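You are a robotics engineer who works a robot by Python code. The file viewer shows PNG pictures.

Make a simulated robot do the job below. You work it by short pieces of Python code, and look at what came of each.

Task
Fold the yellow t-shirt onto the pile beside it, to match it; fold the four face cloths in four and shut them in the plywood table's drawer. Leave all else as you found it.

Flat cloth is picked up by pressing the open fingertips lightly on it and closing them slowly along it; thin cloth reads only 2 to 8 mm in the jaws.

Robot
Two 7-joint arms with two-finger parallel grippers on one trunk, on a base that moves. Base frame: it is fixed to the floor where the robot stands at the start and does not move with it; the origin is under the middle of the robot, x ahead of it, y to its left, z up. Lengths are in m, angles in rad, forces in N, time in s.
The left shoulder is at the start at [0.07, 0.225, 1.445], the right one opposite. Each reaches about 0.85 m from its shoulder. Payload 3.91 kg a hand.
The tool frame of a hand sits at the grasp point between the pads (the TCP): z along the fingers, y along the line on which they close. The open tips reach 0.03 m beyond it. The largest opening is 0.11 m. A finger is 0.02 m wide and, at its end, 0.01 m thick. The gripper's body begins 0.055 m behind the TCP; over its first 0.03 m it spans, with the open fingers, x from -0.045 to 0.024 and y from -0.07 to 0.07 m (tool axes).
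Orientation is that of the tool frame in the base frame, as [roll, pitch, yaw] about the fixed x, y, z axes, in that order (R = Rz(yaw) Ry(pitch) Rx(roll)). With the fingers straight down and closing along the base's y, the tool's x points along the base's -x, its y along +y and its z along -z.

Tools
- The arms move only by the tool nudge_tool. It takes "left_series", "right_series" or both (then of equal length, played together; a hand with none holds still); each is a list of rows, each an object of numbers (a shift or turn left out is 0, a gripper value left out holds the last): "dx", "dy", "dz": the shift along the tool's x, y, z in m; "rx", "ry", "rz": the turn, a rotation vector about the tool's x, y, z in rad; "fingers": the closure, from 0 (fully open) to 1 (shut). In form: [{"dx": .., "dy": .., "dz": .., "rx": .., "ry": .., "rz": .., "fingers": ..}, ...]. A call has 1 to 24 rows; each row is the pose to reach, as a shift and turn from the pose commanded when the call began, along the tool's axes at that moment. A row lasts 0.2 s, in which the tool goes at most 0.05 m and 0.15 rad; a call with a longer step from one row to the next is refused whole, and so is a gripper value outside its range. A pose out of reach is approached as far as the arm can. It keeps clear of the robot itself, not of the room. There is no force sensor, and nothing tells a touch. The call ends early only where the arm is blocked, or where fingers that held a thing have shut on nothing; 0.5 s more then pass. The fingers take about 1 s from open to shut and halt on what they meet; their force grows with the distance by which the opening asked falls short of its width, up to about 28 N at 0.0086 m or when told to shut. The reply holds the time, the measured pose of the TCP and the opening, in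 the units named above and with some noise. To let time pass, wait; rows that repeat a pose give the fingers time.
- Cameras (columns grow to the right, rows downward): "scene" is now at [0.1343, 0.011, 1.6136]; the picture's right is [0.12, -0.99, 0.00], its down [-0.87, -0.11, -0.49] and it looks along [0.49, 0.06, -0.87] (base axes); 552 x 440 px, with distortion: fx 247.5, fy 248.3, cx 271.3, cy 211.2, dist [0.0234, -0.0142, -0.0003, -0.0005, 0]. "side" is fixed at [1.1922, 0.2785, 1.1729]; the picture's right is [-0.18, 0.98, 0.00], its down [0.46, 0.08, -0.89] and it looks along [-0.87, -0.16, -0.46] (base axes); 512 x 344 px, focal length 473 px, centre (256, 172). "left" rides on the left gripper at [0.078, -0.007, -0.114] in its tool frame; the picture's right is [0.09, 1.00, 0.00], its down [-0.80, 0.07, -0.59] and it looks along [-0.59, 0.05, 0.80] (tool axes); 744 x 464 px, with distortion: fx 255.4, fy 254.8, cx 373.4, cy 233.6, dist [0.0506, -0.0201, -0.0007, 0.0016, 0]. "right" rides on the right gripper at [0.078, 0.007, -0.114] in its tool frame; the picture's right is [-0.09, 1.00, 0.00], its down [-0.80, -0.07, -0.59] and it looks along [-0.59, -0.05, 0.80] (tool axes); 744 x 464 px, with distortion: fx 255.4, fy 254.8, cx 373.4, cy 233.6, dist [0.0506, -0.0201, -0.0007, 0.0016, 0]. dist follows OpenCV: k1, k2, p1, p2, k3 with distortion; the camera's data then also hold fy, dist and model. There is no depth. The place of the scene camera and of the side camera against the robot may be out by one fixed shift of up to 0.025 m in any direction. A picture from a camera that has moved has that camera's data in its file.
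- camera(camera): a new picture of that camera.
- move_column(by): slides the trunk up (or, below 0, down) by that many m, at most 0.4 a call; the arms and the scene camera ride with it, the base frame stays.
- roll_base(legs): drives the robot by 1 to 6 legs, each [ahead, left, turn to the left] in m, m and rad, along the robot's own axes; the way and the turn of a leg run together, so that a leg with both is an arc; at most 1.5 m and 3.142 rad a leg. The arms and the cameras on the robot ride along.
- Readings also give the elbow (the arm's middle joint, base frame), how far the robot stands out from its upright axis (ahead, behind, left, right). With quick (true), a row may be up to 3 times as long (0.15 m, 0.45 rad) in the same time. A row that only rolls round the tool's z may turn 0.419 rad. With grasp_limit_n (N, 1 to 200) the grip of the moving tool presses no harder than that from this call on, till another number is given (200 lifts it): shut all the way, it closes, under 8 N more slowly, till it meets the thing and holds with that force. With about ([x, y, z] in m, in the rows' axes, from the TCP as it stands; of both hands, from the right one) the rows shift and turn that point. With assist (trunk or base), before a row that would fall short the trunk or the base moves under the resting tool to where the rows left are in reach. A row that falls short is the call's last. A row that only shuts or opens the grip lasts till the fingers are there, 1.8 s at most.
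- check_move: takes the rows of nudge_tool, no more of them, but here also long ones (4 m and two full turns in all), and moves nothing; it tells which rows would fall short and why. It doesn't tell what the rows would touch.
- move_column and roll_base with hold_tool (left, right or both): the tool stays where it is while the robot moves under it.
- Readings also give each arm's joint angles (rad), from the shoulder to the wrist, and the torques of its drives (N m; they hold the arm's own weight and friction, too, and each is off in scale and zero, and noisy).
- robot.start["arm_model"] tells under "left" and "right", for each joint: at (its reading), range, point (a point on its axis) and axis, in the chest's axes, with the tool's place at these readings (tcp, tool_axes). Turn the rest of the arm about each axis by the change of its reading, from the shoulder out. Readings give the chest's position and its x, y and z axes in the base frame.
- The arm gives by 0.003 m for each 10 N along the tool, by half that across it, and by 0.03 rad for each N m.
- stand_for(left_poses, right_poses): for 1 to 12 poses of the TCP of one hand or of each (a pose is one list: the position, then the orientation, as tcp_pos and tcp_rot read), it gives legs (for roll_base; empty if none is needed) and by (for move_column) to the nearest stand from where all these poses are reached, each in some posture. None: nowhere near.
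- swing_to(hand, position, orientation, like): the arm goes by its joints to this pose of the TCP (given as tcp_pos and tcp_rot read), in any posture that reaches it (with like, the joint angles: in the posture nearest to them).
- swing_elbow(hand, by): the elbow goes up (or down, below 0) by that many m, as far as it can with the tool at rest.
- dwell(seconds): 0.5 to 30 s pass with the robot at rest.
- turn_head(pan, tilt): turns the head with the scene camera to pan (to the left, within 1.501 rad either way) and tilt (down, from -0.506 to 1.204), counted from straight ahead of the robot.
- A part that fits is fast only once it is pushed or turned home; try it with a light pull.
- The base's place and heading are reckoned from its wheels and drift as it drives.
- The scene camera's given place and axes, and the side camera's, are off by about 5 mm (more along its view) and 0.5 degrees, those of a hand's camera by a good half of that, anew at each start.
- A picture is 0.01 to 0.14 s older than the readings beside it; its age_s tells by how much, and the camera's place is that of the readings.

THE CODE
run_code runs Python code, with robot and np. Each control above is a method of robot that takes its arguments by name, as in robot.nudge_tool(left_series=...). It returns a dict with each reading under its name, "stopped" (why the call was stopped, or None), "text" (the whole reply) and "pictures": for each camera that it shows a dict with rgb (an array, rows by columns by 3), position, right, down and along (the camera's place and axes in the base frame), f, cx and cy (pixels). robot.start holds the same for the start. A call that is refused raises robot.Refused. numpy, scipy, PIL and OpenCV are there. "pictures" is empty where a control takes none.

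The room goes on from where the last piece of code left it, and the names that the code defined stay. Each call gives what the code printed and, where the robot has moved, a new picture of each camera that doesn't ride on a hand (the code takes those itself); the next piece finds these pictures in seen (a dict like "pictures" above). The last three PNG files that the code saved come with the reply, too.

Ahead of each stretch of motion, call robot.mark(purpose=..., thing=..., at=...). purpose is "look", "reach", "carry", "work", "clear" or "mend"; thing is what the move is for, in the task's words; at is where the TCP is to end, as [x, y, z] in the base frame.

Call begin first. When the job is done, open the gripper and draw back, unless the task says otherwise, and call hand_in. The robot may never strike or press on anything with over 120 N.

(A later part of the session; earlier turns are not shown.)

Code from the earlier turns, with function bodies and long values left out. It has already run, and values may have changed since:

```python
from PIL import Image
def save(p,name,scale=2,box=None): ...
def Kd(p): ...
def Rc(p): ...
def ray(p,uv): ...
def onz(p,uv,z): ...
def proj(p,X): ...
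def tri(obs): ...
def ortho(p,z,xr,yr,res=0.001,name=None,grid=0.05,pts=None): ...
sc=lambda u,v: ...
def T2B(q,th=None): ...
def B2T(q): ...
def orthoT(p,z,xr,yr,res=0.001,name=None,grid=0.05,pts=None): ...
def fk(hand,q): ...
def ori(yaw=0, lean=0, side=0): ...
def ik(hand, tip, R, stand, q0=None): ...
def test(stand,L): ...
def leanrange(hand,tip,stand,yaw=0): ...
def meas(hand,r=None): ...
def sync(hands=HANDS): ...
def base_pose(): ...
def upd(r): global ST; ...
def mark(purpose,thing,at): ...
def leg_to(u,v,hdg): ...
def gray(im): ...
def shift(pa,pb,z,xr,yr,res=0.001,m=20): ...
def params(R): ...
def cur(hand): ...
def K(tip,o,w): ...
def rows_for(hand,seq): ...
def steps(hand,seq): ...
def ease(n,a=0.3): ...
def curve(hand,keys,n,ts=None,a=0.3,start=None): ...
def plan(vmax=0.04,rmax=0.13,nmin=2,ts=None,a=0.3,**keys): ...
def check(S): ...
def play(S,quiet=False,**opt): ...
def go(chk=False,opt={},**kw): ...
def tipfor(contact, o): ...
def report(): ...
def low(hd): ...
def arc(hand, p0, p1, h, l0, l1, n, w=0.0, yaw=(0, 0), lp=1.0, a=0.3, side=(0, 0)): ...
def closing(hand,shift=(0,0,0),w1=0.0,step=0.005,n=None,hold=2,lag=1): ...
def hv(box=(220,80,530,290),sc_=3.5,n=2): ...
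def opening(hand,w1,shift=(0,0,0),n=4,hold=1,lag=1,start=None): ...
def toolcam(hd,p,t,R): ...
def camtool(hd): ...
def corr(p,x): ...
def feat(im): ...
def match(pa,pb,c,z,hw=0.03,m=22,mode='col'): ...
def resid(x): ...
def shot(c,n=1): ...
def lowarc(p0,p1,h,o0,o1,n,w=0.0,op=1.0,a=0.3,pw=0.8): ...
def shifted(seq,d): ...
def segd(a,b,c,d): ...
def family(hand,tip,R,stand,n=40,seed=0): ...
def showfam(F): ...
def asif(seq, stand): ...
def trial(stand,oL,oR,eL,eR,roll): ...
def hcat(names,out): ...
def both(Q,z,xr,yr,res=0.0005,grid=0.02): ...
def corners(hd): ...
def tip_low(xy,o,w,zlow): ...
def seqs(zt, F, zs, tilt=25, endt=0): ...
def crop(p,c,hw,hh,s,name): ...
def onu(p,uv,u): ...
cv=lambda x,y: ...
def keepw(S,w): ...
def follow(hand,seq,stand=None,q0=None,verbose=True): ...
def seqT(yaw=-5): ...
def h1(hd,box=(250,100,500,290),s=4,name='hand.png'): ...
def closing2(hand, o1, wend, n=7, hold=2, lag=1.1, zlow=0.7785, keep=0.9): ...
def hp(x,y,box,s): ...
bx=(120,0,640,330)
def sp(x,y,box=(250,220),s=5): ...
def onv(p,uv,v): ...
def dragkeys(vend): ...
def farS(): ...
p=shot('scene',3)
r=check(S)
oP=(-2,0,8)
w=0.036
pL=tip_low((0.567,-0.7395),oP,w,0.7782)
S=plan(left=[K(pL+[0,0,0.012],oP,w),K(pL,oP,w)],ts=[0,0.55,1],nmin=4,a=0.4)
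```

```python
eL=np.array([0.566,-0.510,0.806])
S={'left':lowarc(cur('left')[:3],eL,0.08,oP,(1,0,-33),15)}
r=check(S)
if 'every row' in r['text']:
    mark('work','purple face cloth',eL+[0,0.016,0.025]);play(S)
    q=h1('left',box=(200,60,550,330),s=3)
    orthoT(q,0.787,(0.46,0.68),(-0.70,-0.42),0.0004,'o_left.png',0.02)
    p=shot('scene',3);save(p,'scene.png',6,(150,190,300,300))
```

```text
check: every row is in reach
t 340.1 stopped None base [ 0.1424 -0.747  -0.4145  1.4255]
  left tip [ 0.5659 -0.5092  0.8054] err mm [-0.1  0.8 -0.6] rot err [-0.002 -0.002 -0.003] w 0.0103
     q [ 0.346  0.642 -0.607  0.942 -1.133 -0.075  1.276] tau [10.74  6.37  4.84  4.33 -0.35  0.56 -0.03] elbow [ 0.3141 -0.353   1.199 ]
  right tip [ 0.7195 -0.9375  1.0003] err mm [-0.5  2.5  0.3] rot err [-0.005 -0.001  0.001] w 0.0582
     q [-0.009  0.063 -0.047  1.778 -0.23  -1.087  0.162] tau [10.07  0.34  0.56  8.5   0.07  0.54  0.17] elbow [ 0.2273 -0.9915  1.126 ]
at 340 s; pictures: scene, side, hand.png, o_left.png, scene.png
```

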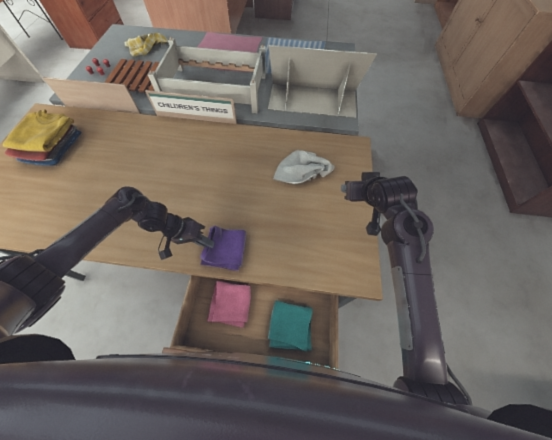

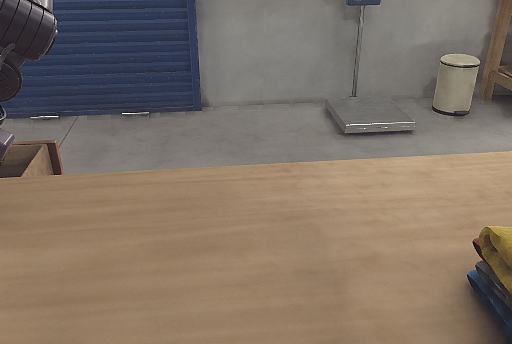

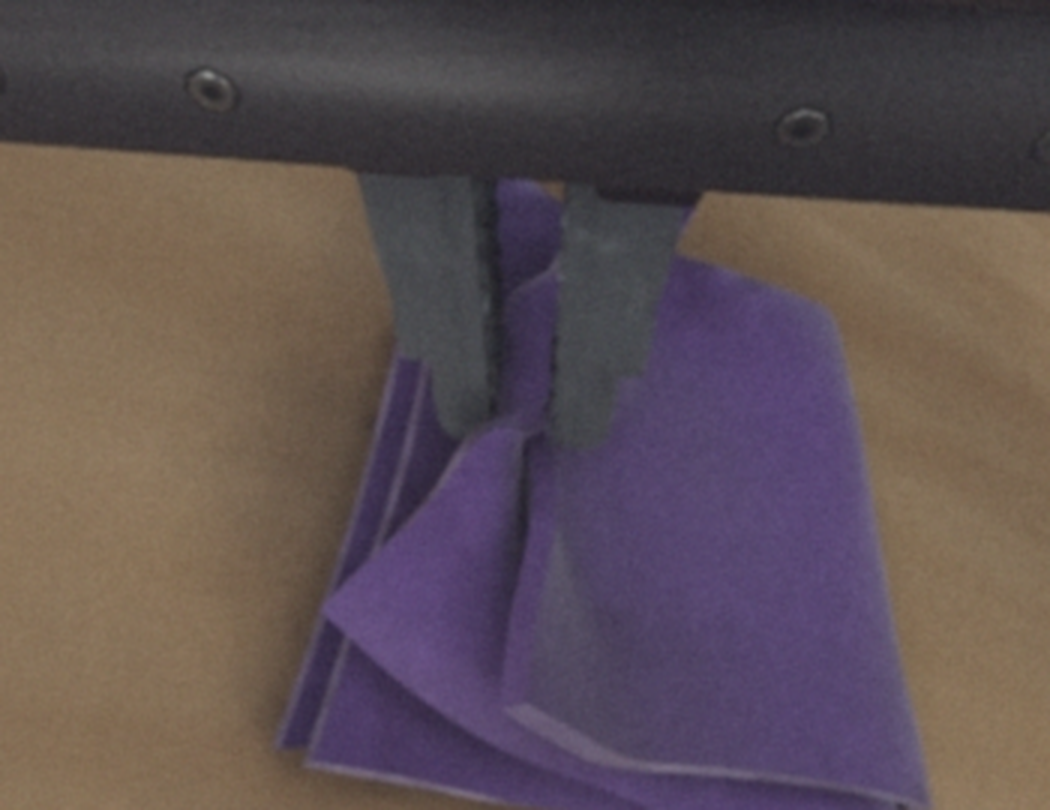

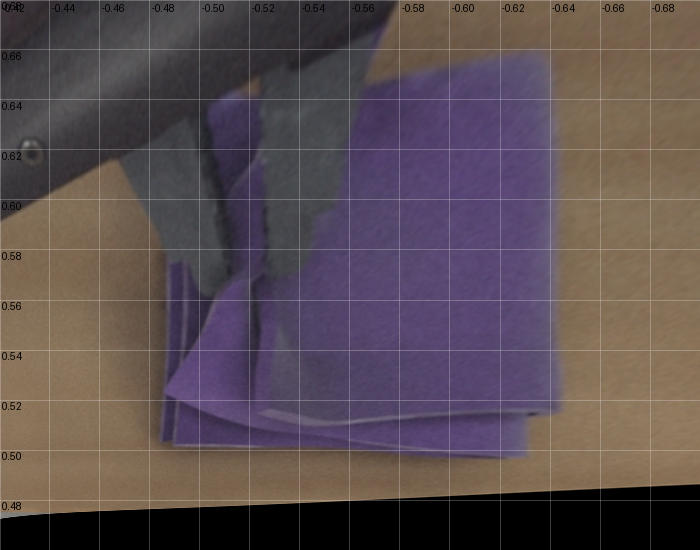

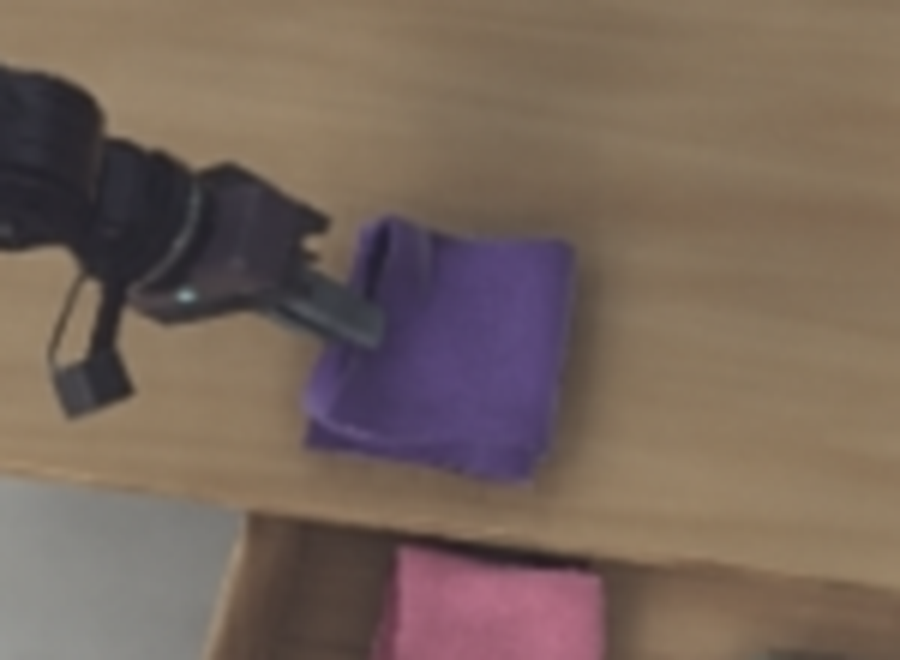

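```python
oC=(0,0,-11.5);w=0.05
a=opening('left',0.028,shift=(0,0.007,0.005),n=3,hold=0,lag=1)
for k in a: k[6]=max(k[6],0.016)
b_=curve('left',[K((0.567,-0.494,0.811),(1,0,-24),0.04),K((0.570,-0.489,0.807),oC,w)],6,start=a[-1])
S={'left':a+b_};r=check(S)
if 'every row' in r['text']:
    mark('reach','purple face cloth',(0.570,-0.497,0.816));play(S);print(corners('left'))
    q=h1('left',box=(200,60,550,330),s=3)
    orthoT(q,0.787,(0.46,0.68),(-0.68,-0.44),0.0003,'o_left.png',0.02)
```

```text
check: every row is in reach
t 342.8 stopped None base [ 0.1424 -0.747  -0.4145  1.4255]
  left tip [ 0.5692 -0.4884  0.8065] err mm [-0.8  0.6 -0.5] rot err [-0.002 -0.003  0.005] w 0.0503
     q [ 0.333  0.679 -0.684  1.197 -1.065 -0.494  1.489] tau [10.99  5.7   5.4   4.39 -0.04  0.28 -0.06] elbow [ 0.3081 -0.345   1.203 ]
  right tip [ 0.7198 -0.9379  1.0003] err mm [-0.2  2.1  0.3] rot err [-0.005 -0.001 -0.   ] w 0.0582
     q [-0.007  0.063 -0.047  1.778 -0.23  -1.087  0.162] tau [9.27 0.4  0.11 8.8  0.01 0.57 0.12] elbow [ 0.2276 -0.9906  1.126 ]
[np.float64(0.7998), np.float64(0.8115)]
at 343 s; pictures: scene, side, hand.png, o_left.png
```

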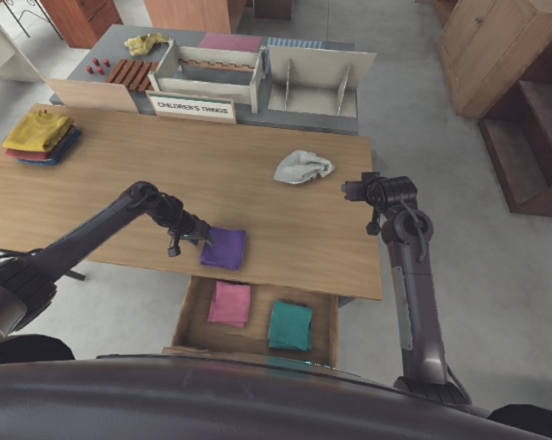

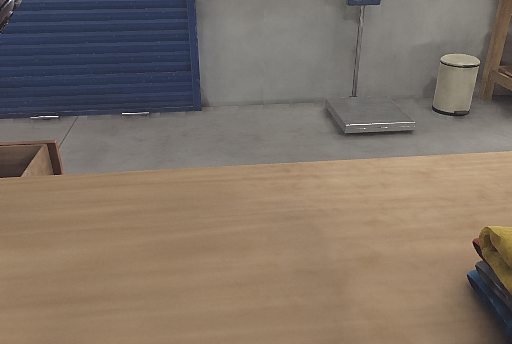

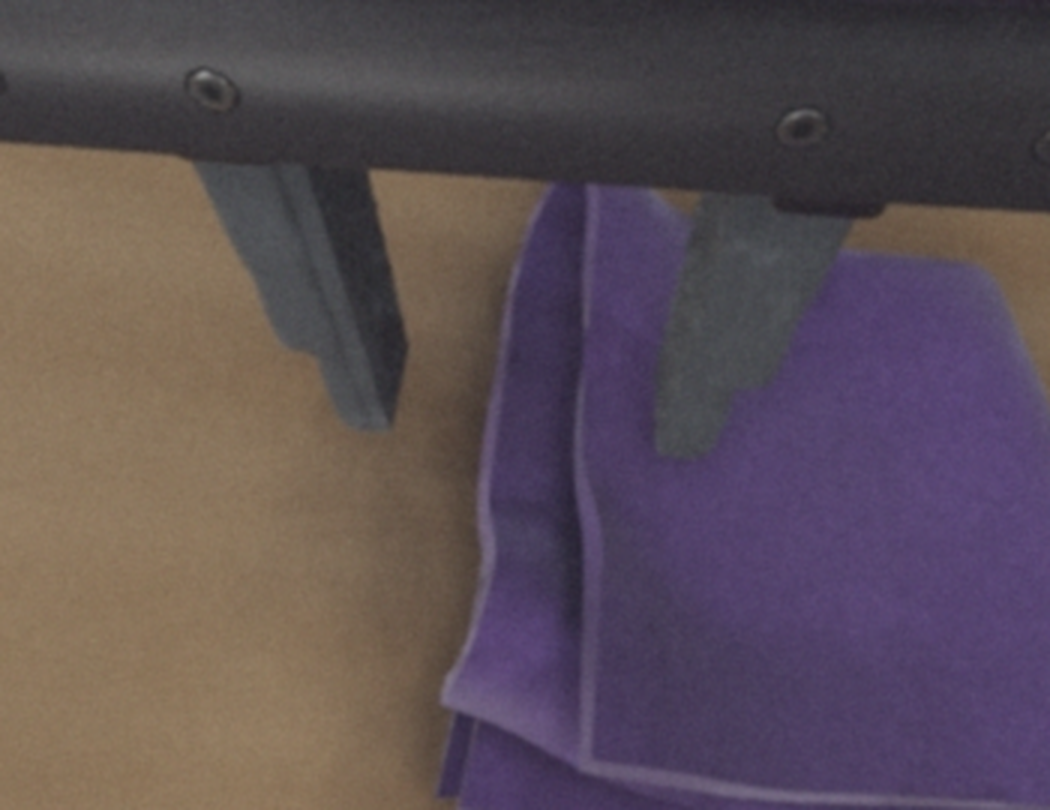

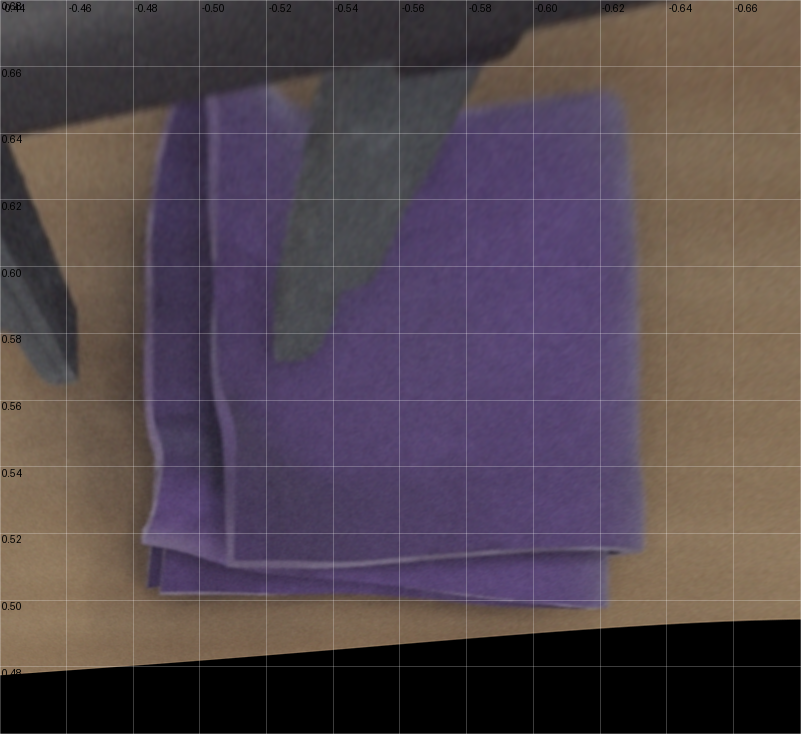

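```python
pL=tip_low((0.569,-0.5045),oC,w,0.7785)
S=plan(left=[K(pL+[0,0.003,0.010],oC,w),K(pL,oC,w)],ts=[0,0.6,1],nmin=4,a=0.4)
mark('reach','purple face cloth',pL+[0,0.006,0.03]);play(S,quiet=True);print(corners('left'),meas('left')[0])
q=h1('left',box=(200,60,550,330),s=3,name='a.png')
if min(corners('left'))<0.7815:
    S={'left':closing2('left',(0,0,-19),0.015,n=7)}
    mark('work','purple face cloth',S['left'][-1][:3]+[0,0.01,0.028]);play(S);print(corners('left'))
    q=h1('left',box=(200,60,550,330),s=3)
    p=shot('scene',4);orthoT(p,0.675,(0.24,0.52),(-0.98,-0.42),0.0006,'o_scene.png',0.02)
```

```text
[np.float64(0.7804), np.float64(0.7921)] [ 0.5682 -0.5032  0.7871]
t 346.5 stopped None base [ 0.1423 -0.7469 -0.4145  1.4256]
  left tip [ 0.5697 -0.5183  0.7887] err mm [0.7 1.8 5.1] rot err [-0.002 -0.002  0.001] w 0.0101
     q [ 0.346  0.607 -0.677  1.065 -1.035 -0.367  1.391] tau [ 7.37  2.14  2.09  2.25  0.46  0.27 -0.12] elbow [ 0.3144 -0.3625  1.193 ]
  right tip [ 0.7189 -0.9377  1.0006] err mm [-1.1  2.3  0.6] rot err [-0.005 -0.002  0.001] w 0.0582
     q [-0.005  0.063 -0.047  1.773 -0.23  -1.087  0.162] tau [10.12  0.37  0.63  8.51  0.04  0.54  0.13] elbow [ 0.2285 -0.9909  1.126 ]
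[np.float64(0.7844), np.float64(0.7903)]
at 347 s; pictures: scene, side, a.png, hand.png, o_scene.png
```

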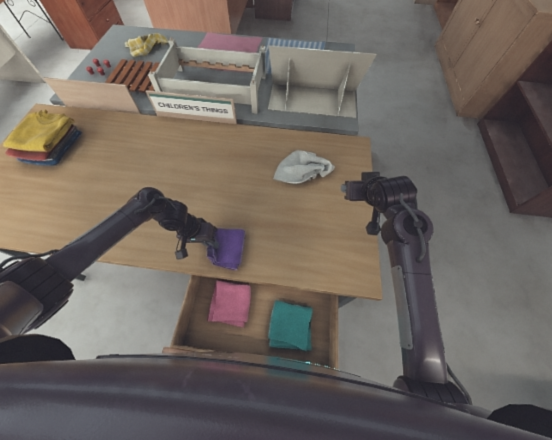

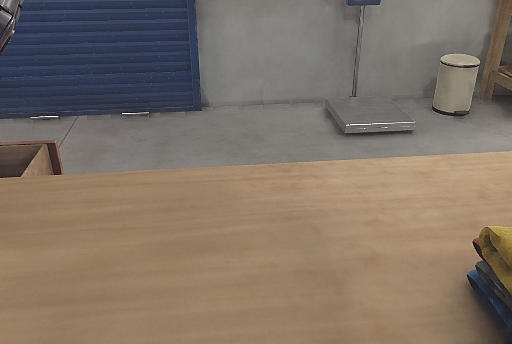

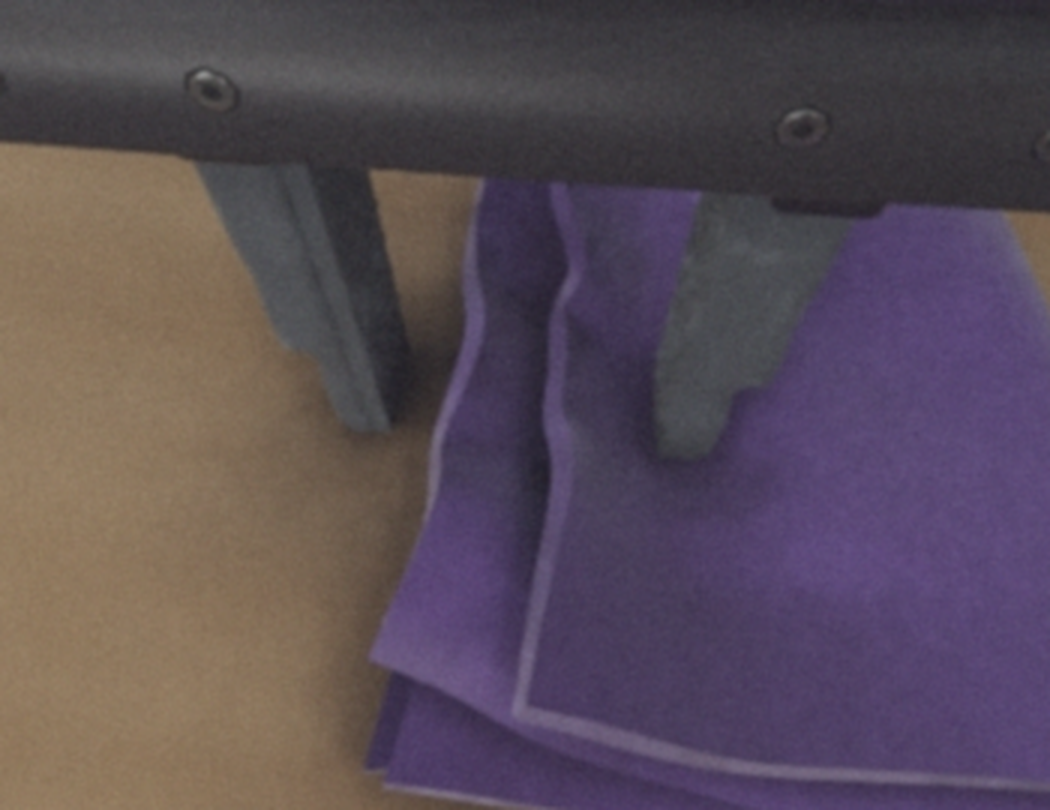

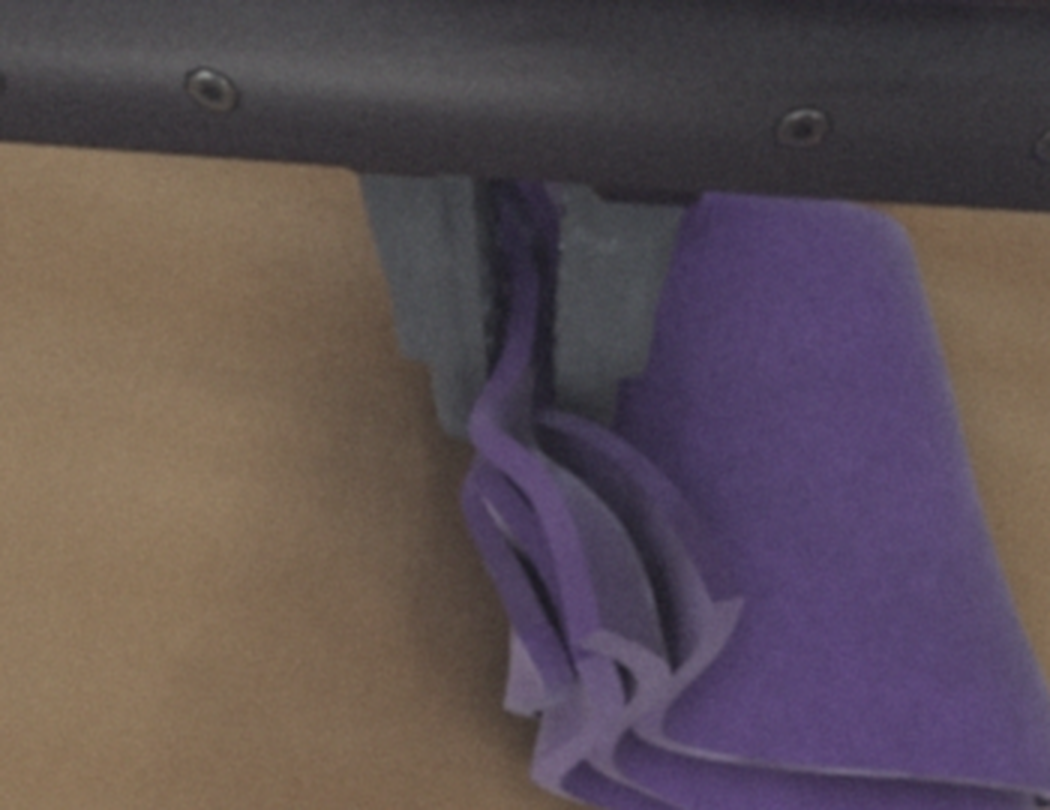

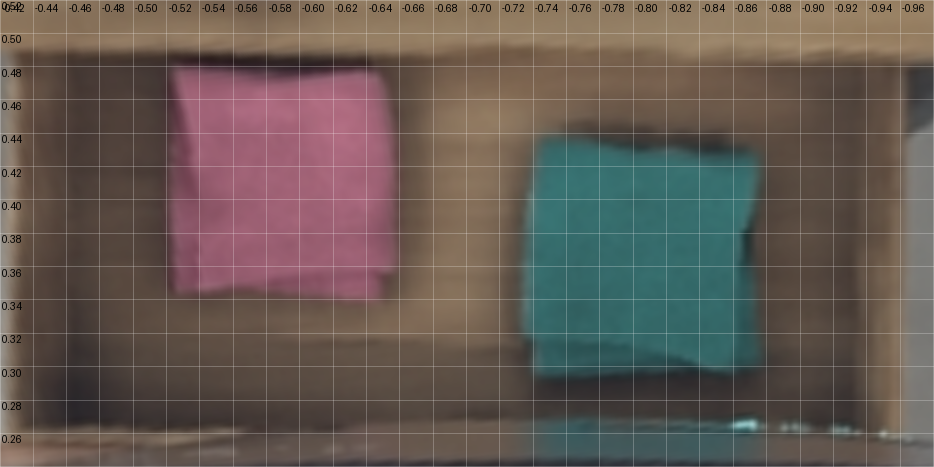

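```python
keys=[K((0.563,-0.545,0.865),(0,0,-19),0),K((0.52,-0.575,0.918),(0,0,-19),0),K((0.425,-0.605,0.915),(0,0,-19),0),K((0.388,-0.612,0.868),(0,0,-19),0)]
S=plan(left=keys,vmax=0.032);print(len(S['left']))
k2=[K((0.392,-0.615,0.78),(0,0,-19),0),K((0.40,-0.585,0.745),(0,0,-19),0),K((0.408,-0.553,0.708),(0,0,-19),0)]
r=check({'left':S['left']+k2})
if 'every row' in r['text']:
    mark('carry','purple face cloth',(0.408,-0.543,0.736));play(S)
    q=h1('left',box=(120,0,640,330),s=2.2,name='a.png')
    p=shot('scene',3);save(p,'scene.png',6,(150,240,330,370))
```

```text
15
check: every row is in reach
t 349.9 stopped None base [ 0.1424 -0.747  -0.4145  1.4247]
  left tip [ 0.3869 -0.6118  0.8674] err mm [-1.1  0.2 -0.6] rot err [ 0.002 -0.002  0.001] w 0.0092
     q [-0.143  0.89  -0.7    1.97  -0.873 -0.627  1.801] tau [ 4.38  4.72  4.11  6.21  0.03  0.5  -0.09] elbow [ 0.2011 -0.2979  1.226 ]
  right tip [ 0.7195 -0.9378  1.0005] err mm [-0.5  2.2  0.5] rot err [-0.005 -0.001 -0.   ] w 0.0582
     q [-0.005  0.061 -0.045  1.777 -0.232 -1.091  0.162] tau [9.87 0.66 0.78 8.41 0.08 0.57 0.17] elbow [ 0.2285 -0.9908  1.125 ]
at 351 s; pictures: scene, side, a.png, scene.png
```

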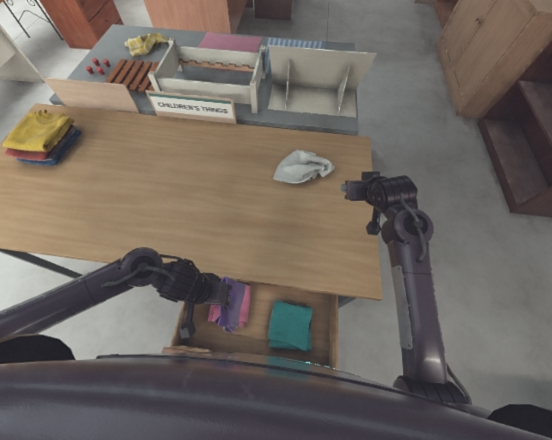

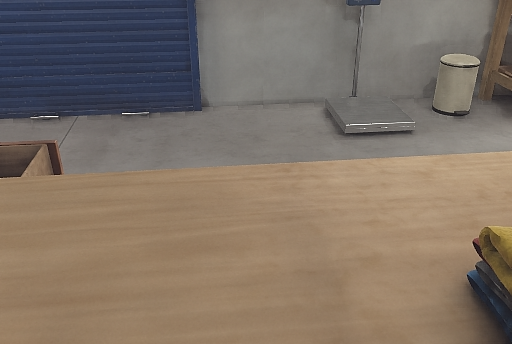

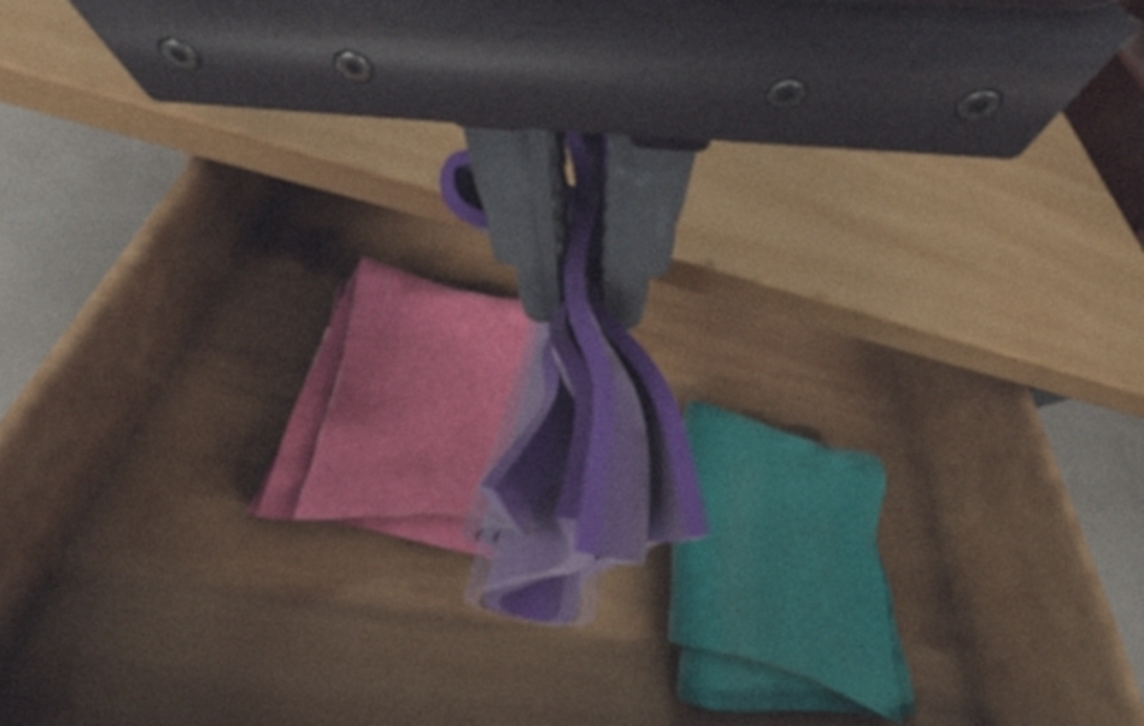

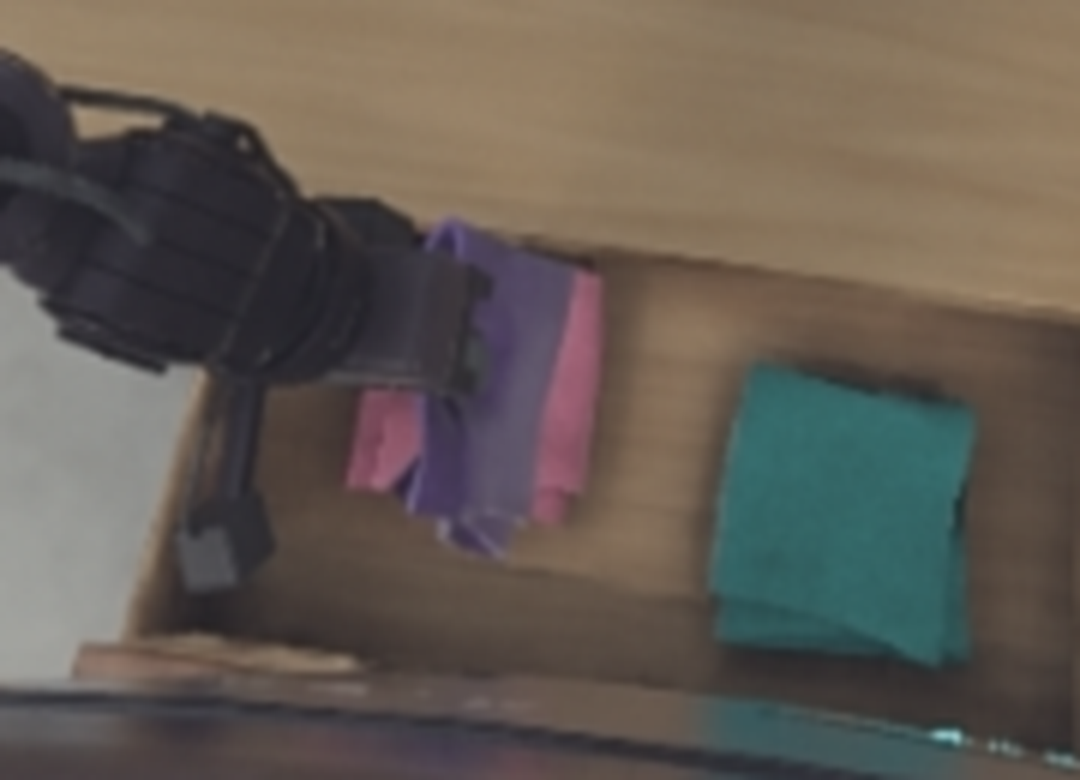

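```python
q=h1('left',box=(120,0,640,330),s=2.2,name='a.png')
p=shot('scene',3);save(p,'scene.png',6,(150,240,330,370))
orthoT(p,0.775,(0.26,0.52),(-0.76,-0.46),0.0004,'o_scene.png',0.02)
```

```text
at 351 s; pictures: a.png, scene.png, o_scene.png
```

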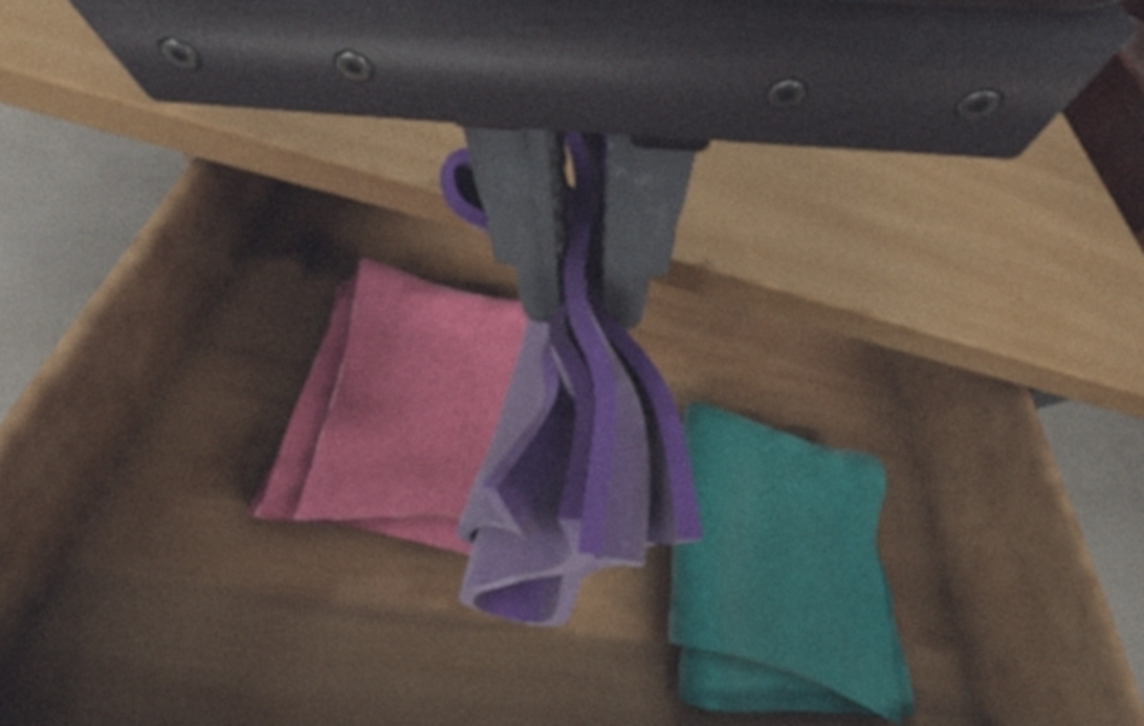

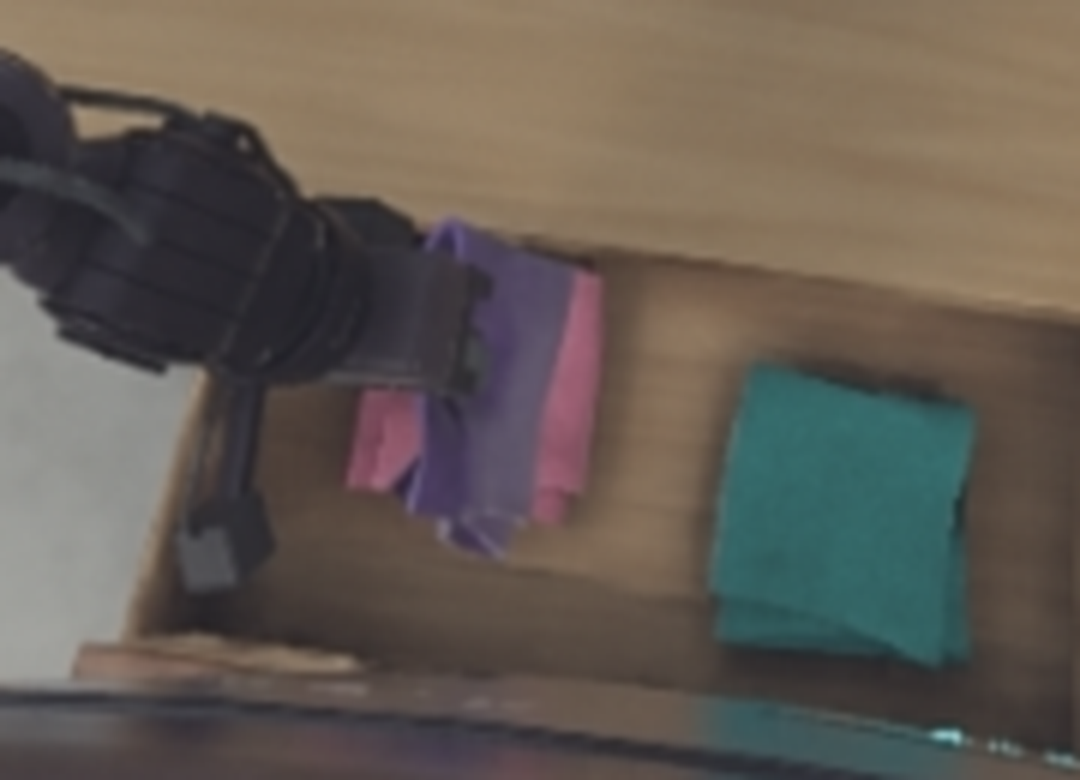

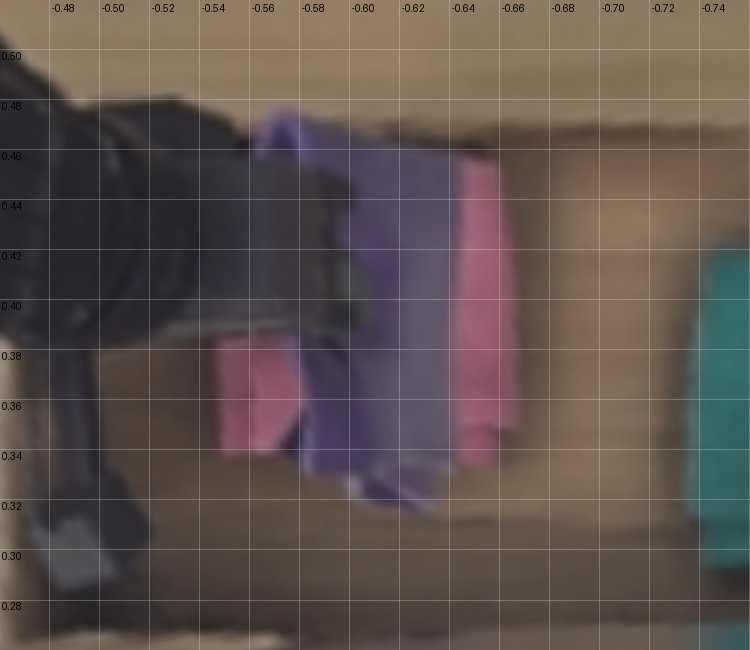

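```python
k2=[K((0.391,-0.622,0.779),(0,0,-19),0),K((0.399,-0.589,0.747),(0,0,-19),0),K((0.408,-0.554,0.711),(0,0,-19),0)]
S=plan(left=k2,vmax=0.026,ts=[0,0.38,0.68,1],nmin=12);r=check(S)
if 'every row' in r['text']:
    mark('carry','purple face cloth',(0.408,-0.544,0.739));play(S)
    q=h1('left',box=(120,0,640,330),s=2.2,name='a.png')
    p=shot('scene',3);save(p,'scene.png',6,(150,240,330,370))
```

```text
check: every row is in reach
t 353.5 stopped None base [ 0.1424 -0.747  -0.4145  1.4247]
  left tip [ 0.4071 -0.5539  0.7103] err mm [-0.9  0.1 -0.7] rot err [ 0.    -0.002  0.001] w 0.0091
     q [-0.035  0.677 -0.803  1.292 -0.635 -0.342  1.346] tau [ 4.97  5.32  3.8   4.31 -0.22  0.61 -0.14] elbow [ 0.2202 -0.3463  1.182 ]
  right tip [ 0.7196 -0.9378  1.0004] err mm [-0.4  2.2  0.4] rot err [-0.005 -0.001 -0.   ] w 0.0582
     q [-0.005  0.061 -0.045  1.777 -0.232 -1.091  0.162] tau [9.81 0.35 0.99 8.67 0.04 0.58 0.09] elbow [ 0.2285 -0.9908  1.125 ]
at 354 s; pictures: scene, side, a.png, scene.png
```

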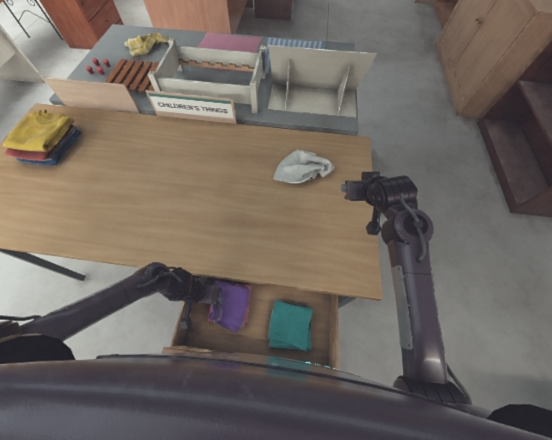

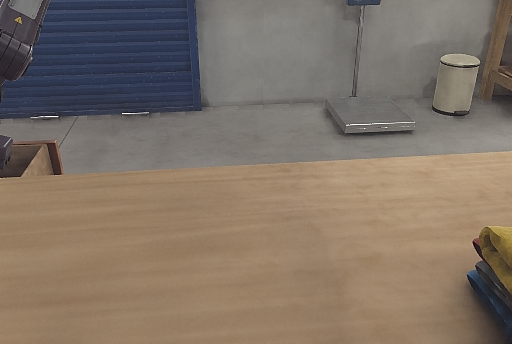

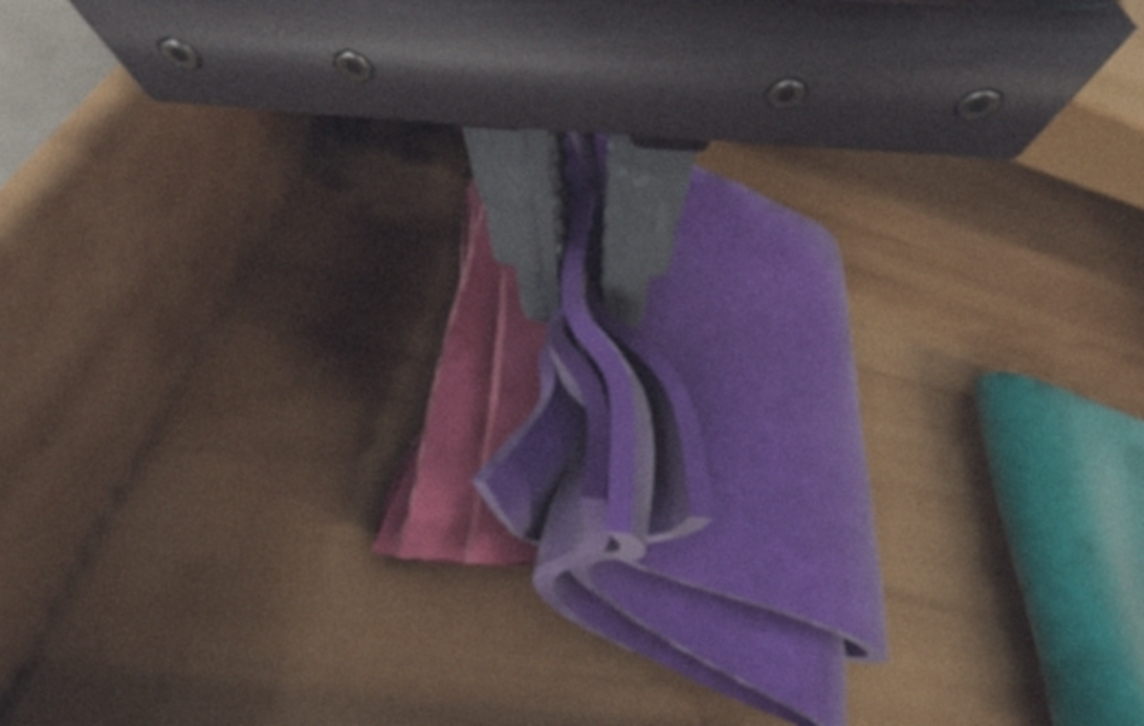

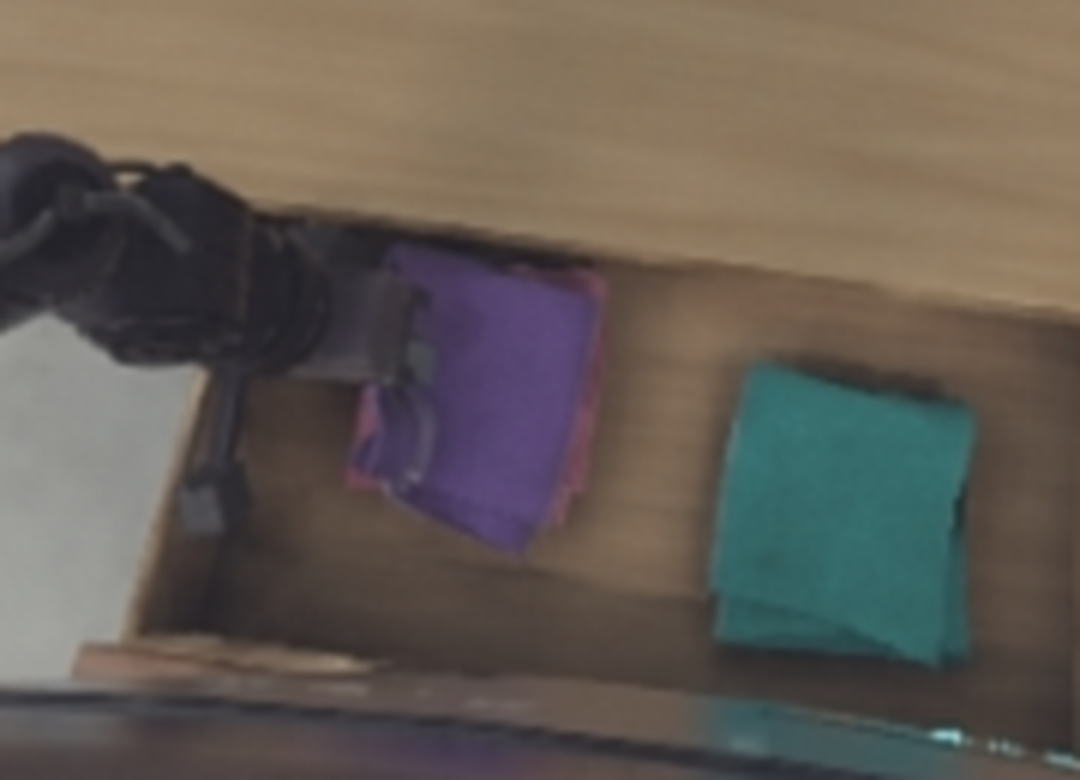

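```python
mark('clear','purple face cloth',(0.408,-0.52,0.765))
a=opening('left',0.04,shift=(0,0.014,0.006),n=4,hold=0,lag=1)
for k in a: k[6]=max(k[6],0.015)
b_=curve('left',[K((0.408,-0.528,0.722),(0,0,-13),0.04),K((0.408,-0.522,0.737),(0,0,-9),0.04)],4,start=a[-1])
S={'left':a+b_}
def bodylow(k):
    R=ori(*k[3:6]);P=np.array([k[:3]+R@[x,y,z] for x in(-0.045,0.024) for y in(-0.07,0.07) for z in(-0.085,-0.115)]);i=P[:,2].argmin();return np.round(P[i],3),round(P[:,0].max(),3)
print([bodylow(k) for k in S['left']])
play(S)
q=h1('left',box=(120,0,640,330),s=2.2,name='a.png')
orthoT(q,0.70,(0.28,0.50),(-0.72,-0.44),0.0003,'o_left.png',0.02)
p=shot('scene',3);save(p,'scene.png',6,(150,240,330,370))
```

```text
[(array([ 0.453, -0.46 ,  0.769]), np.float64(0.453)), (array([ 0.453, -0.457,  0.77 ]), np.float64(0.453)), (array([ 0.453, -0.453,  0.772]), np.float64(0.453)), (array([ 0.453, -0.45 ,  0.773]), np.float64(0.453)), (array([ 0.453, -0.445,  0.778]), np.float64(0.453)), (array([ 0.453, -0.441,  0.788]), np.float64(0.453)), (array([ 0.453, -0.439,  0.8  ]), np.float64(0.453)), (array([ 0.453, -0.44 ,  0.81 ]), np.float64(0.453))]
t 356.0 stopped None base [ 0.1424 -0.747  -0.4145  1.4247]
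  left tip [ 0.4075 -0.5218  0.737 ] err mm [-0.5  0.2  0. ] rot err [-0.007 -0.002  0.001] w 0.0396
     q [-0.051  0.773 -0.817  1.468 -0.642 -0.552  1.452] tau [ 4.17  5.34  3.92  4.25 -0.15  0.31 -0.1 ] elbow [ 0.2162 -0.3242  1.2   ]
  right tip [ 0.7197 -0.9377  1.0002] err mm [-0.3  2.3  0.2] rot err [-0.005 -0.001 -0.   ] w 0.0582
     q [-0.005  0.061 -0.045  1.775 -0.232 -1.089  0.162] tau [9.96 0.48 0.17 8.59 0.01 0.56 0.18] elbow [ 0.2285 -0.9908  1.125 ]
at 356 s; pictures: scene, side, a.png, o_left.png, scene.png
```

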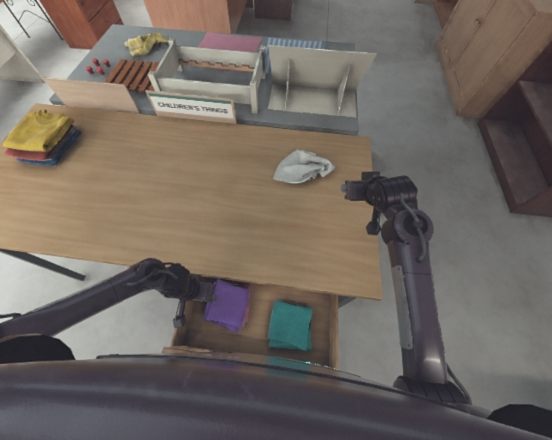

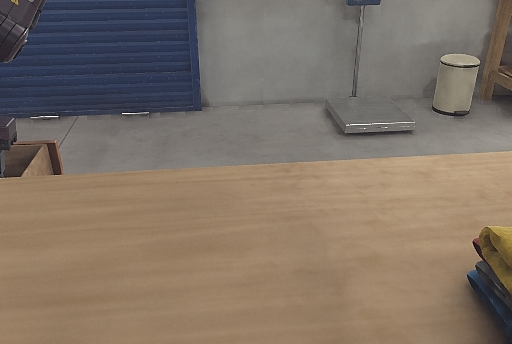

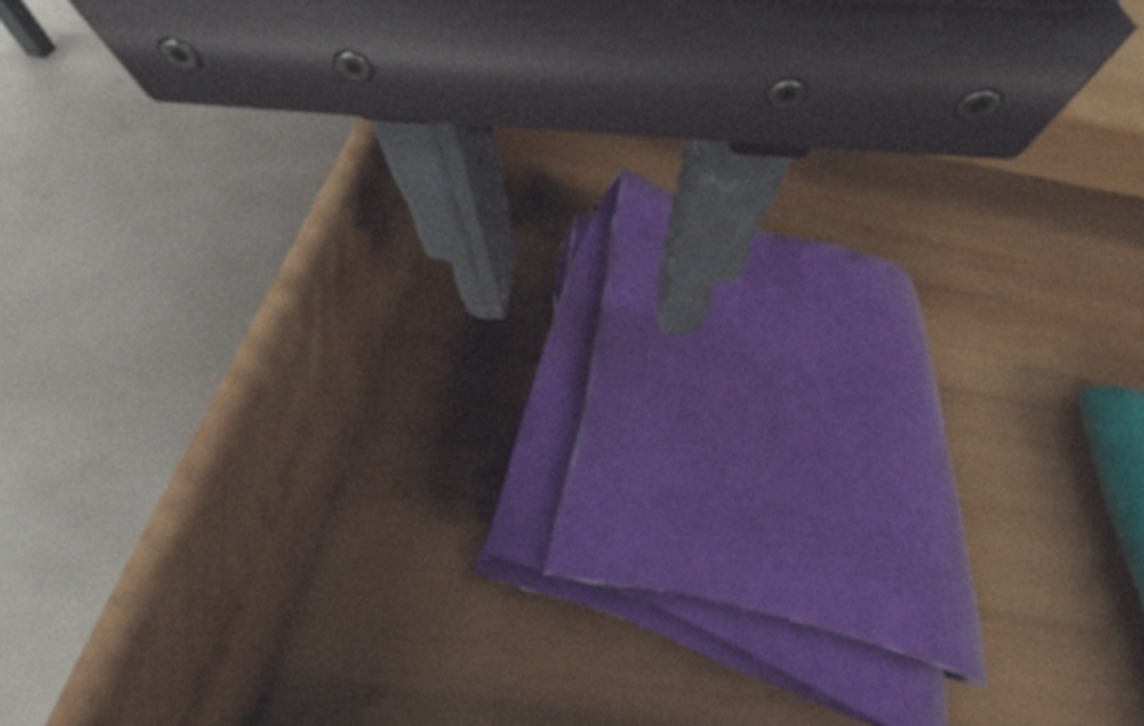

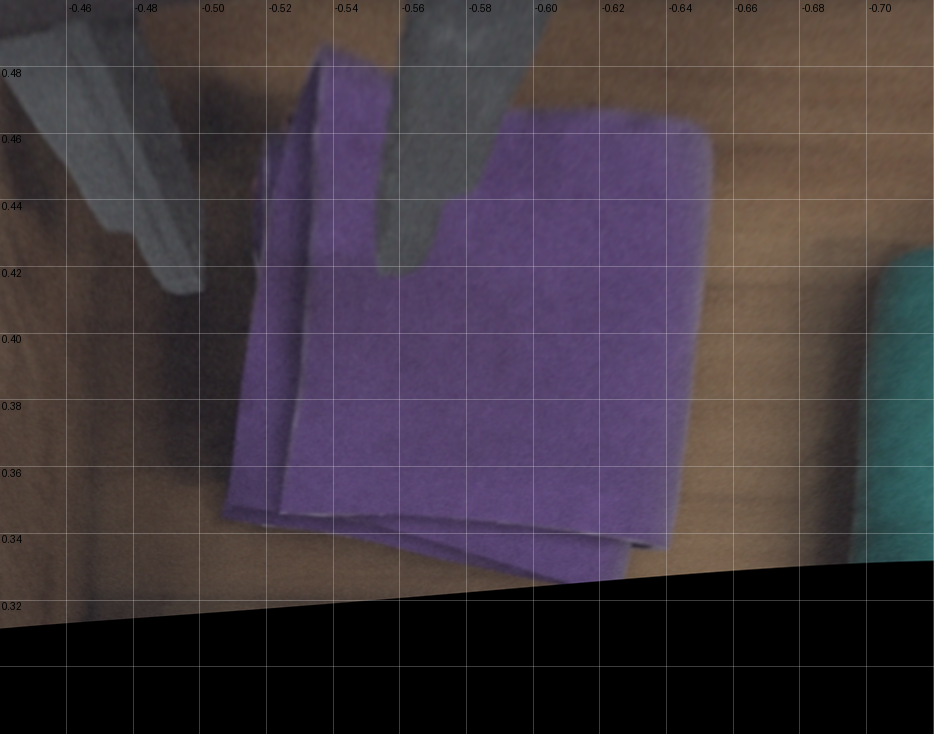

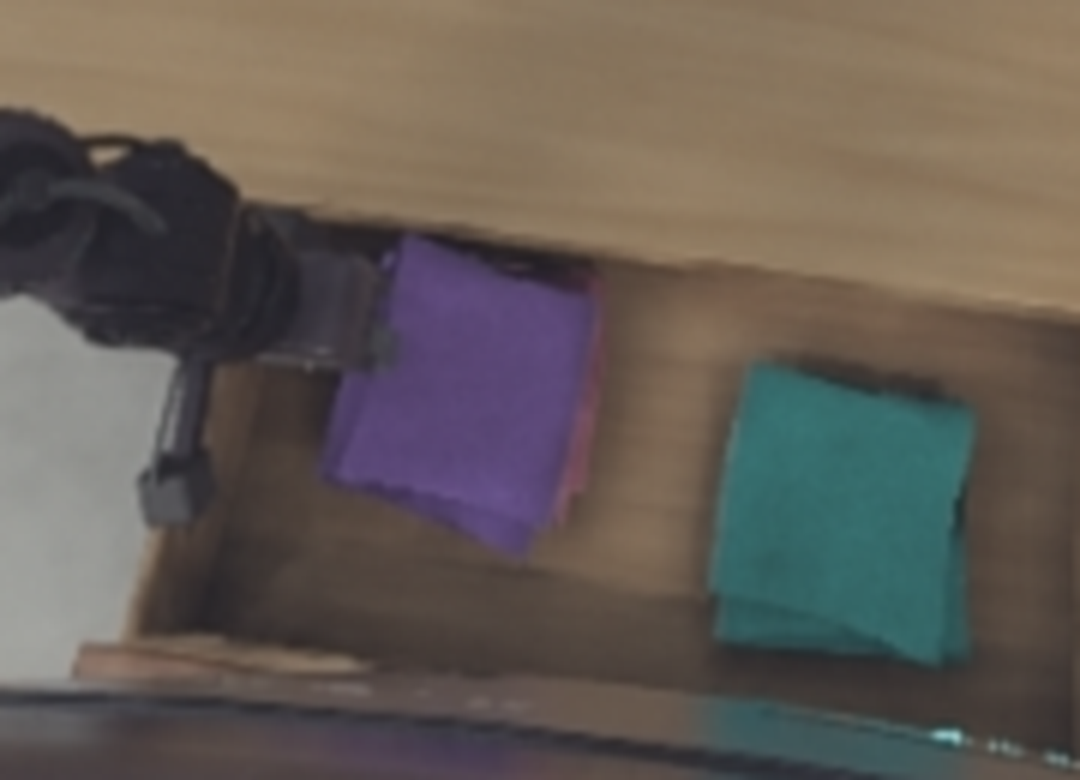

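```python
for nm,a,b in [('far-left top',(625,172),(408,234)),('near-left top',(547,573),(338,478)),('fold near',(983,682),(548,525))]:
    X,e=tri([(q,hp(*a,bx,2.2)),(p,sp(*b,(150,240),6))]);print(nm,B2T(X),e)
qr=shot('right',8);I=Image.fromarray(qr['rgb']).rotate(180).crop((200,275,400,385)).resize((1600,880),Image.LANCZOS)
from PIL import ImageOps
I.save('b.png')
p=shot('scene',8);save(p,'scene.png',14,(265,140,345,195))
```

```text
far-left top [ 0.4794 -0.5356  0.7071] [array([0.5, 0.5]), array([0.1, 0.1])]
near-left top [ 0.3469 -0.5248  0.6984] [array([-0.1,  1. ]), array([-0. ,  0.2])]
fold near [ 0.337  -0.6431  0.6958] [array([0.4, 2.2]), array([-0.1,  0.4])]
at 356 s; pictures: b.png, scene.png
```

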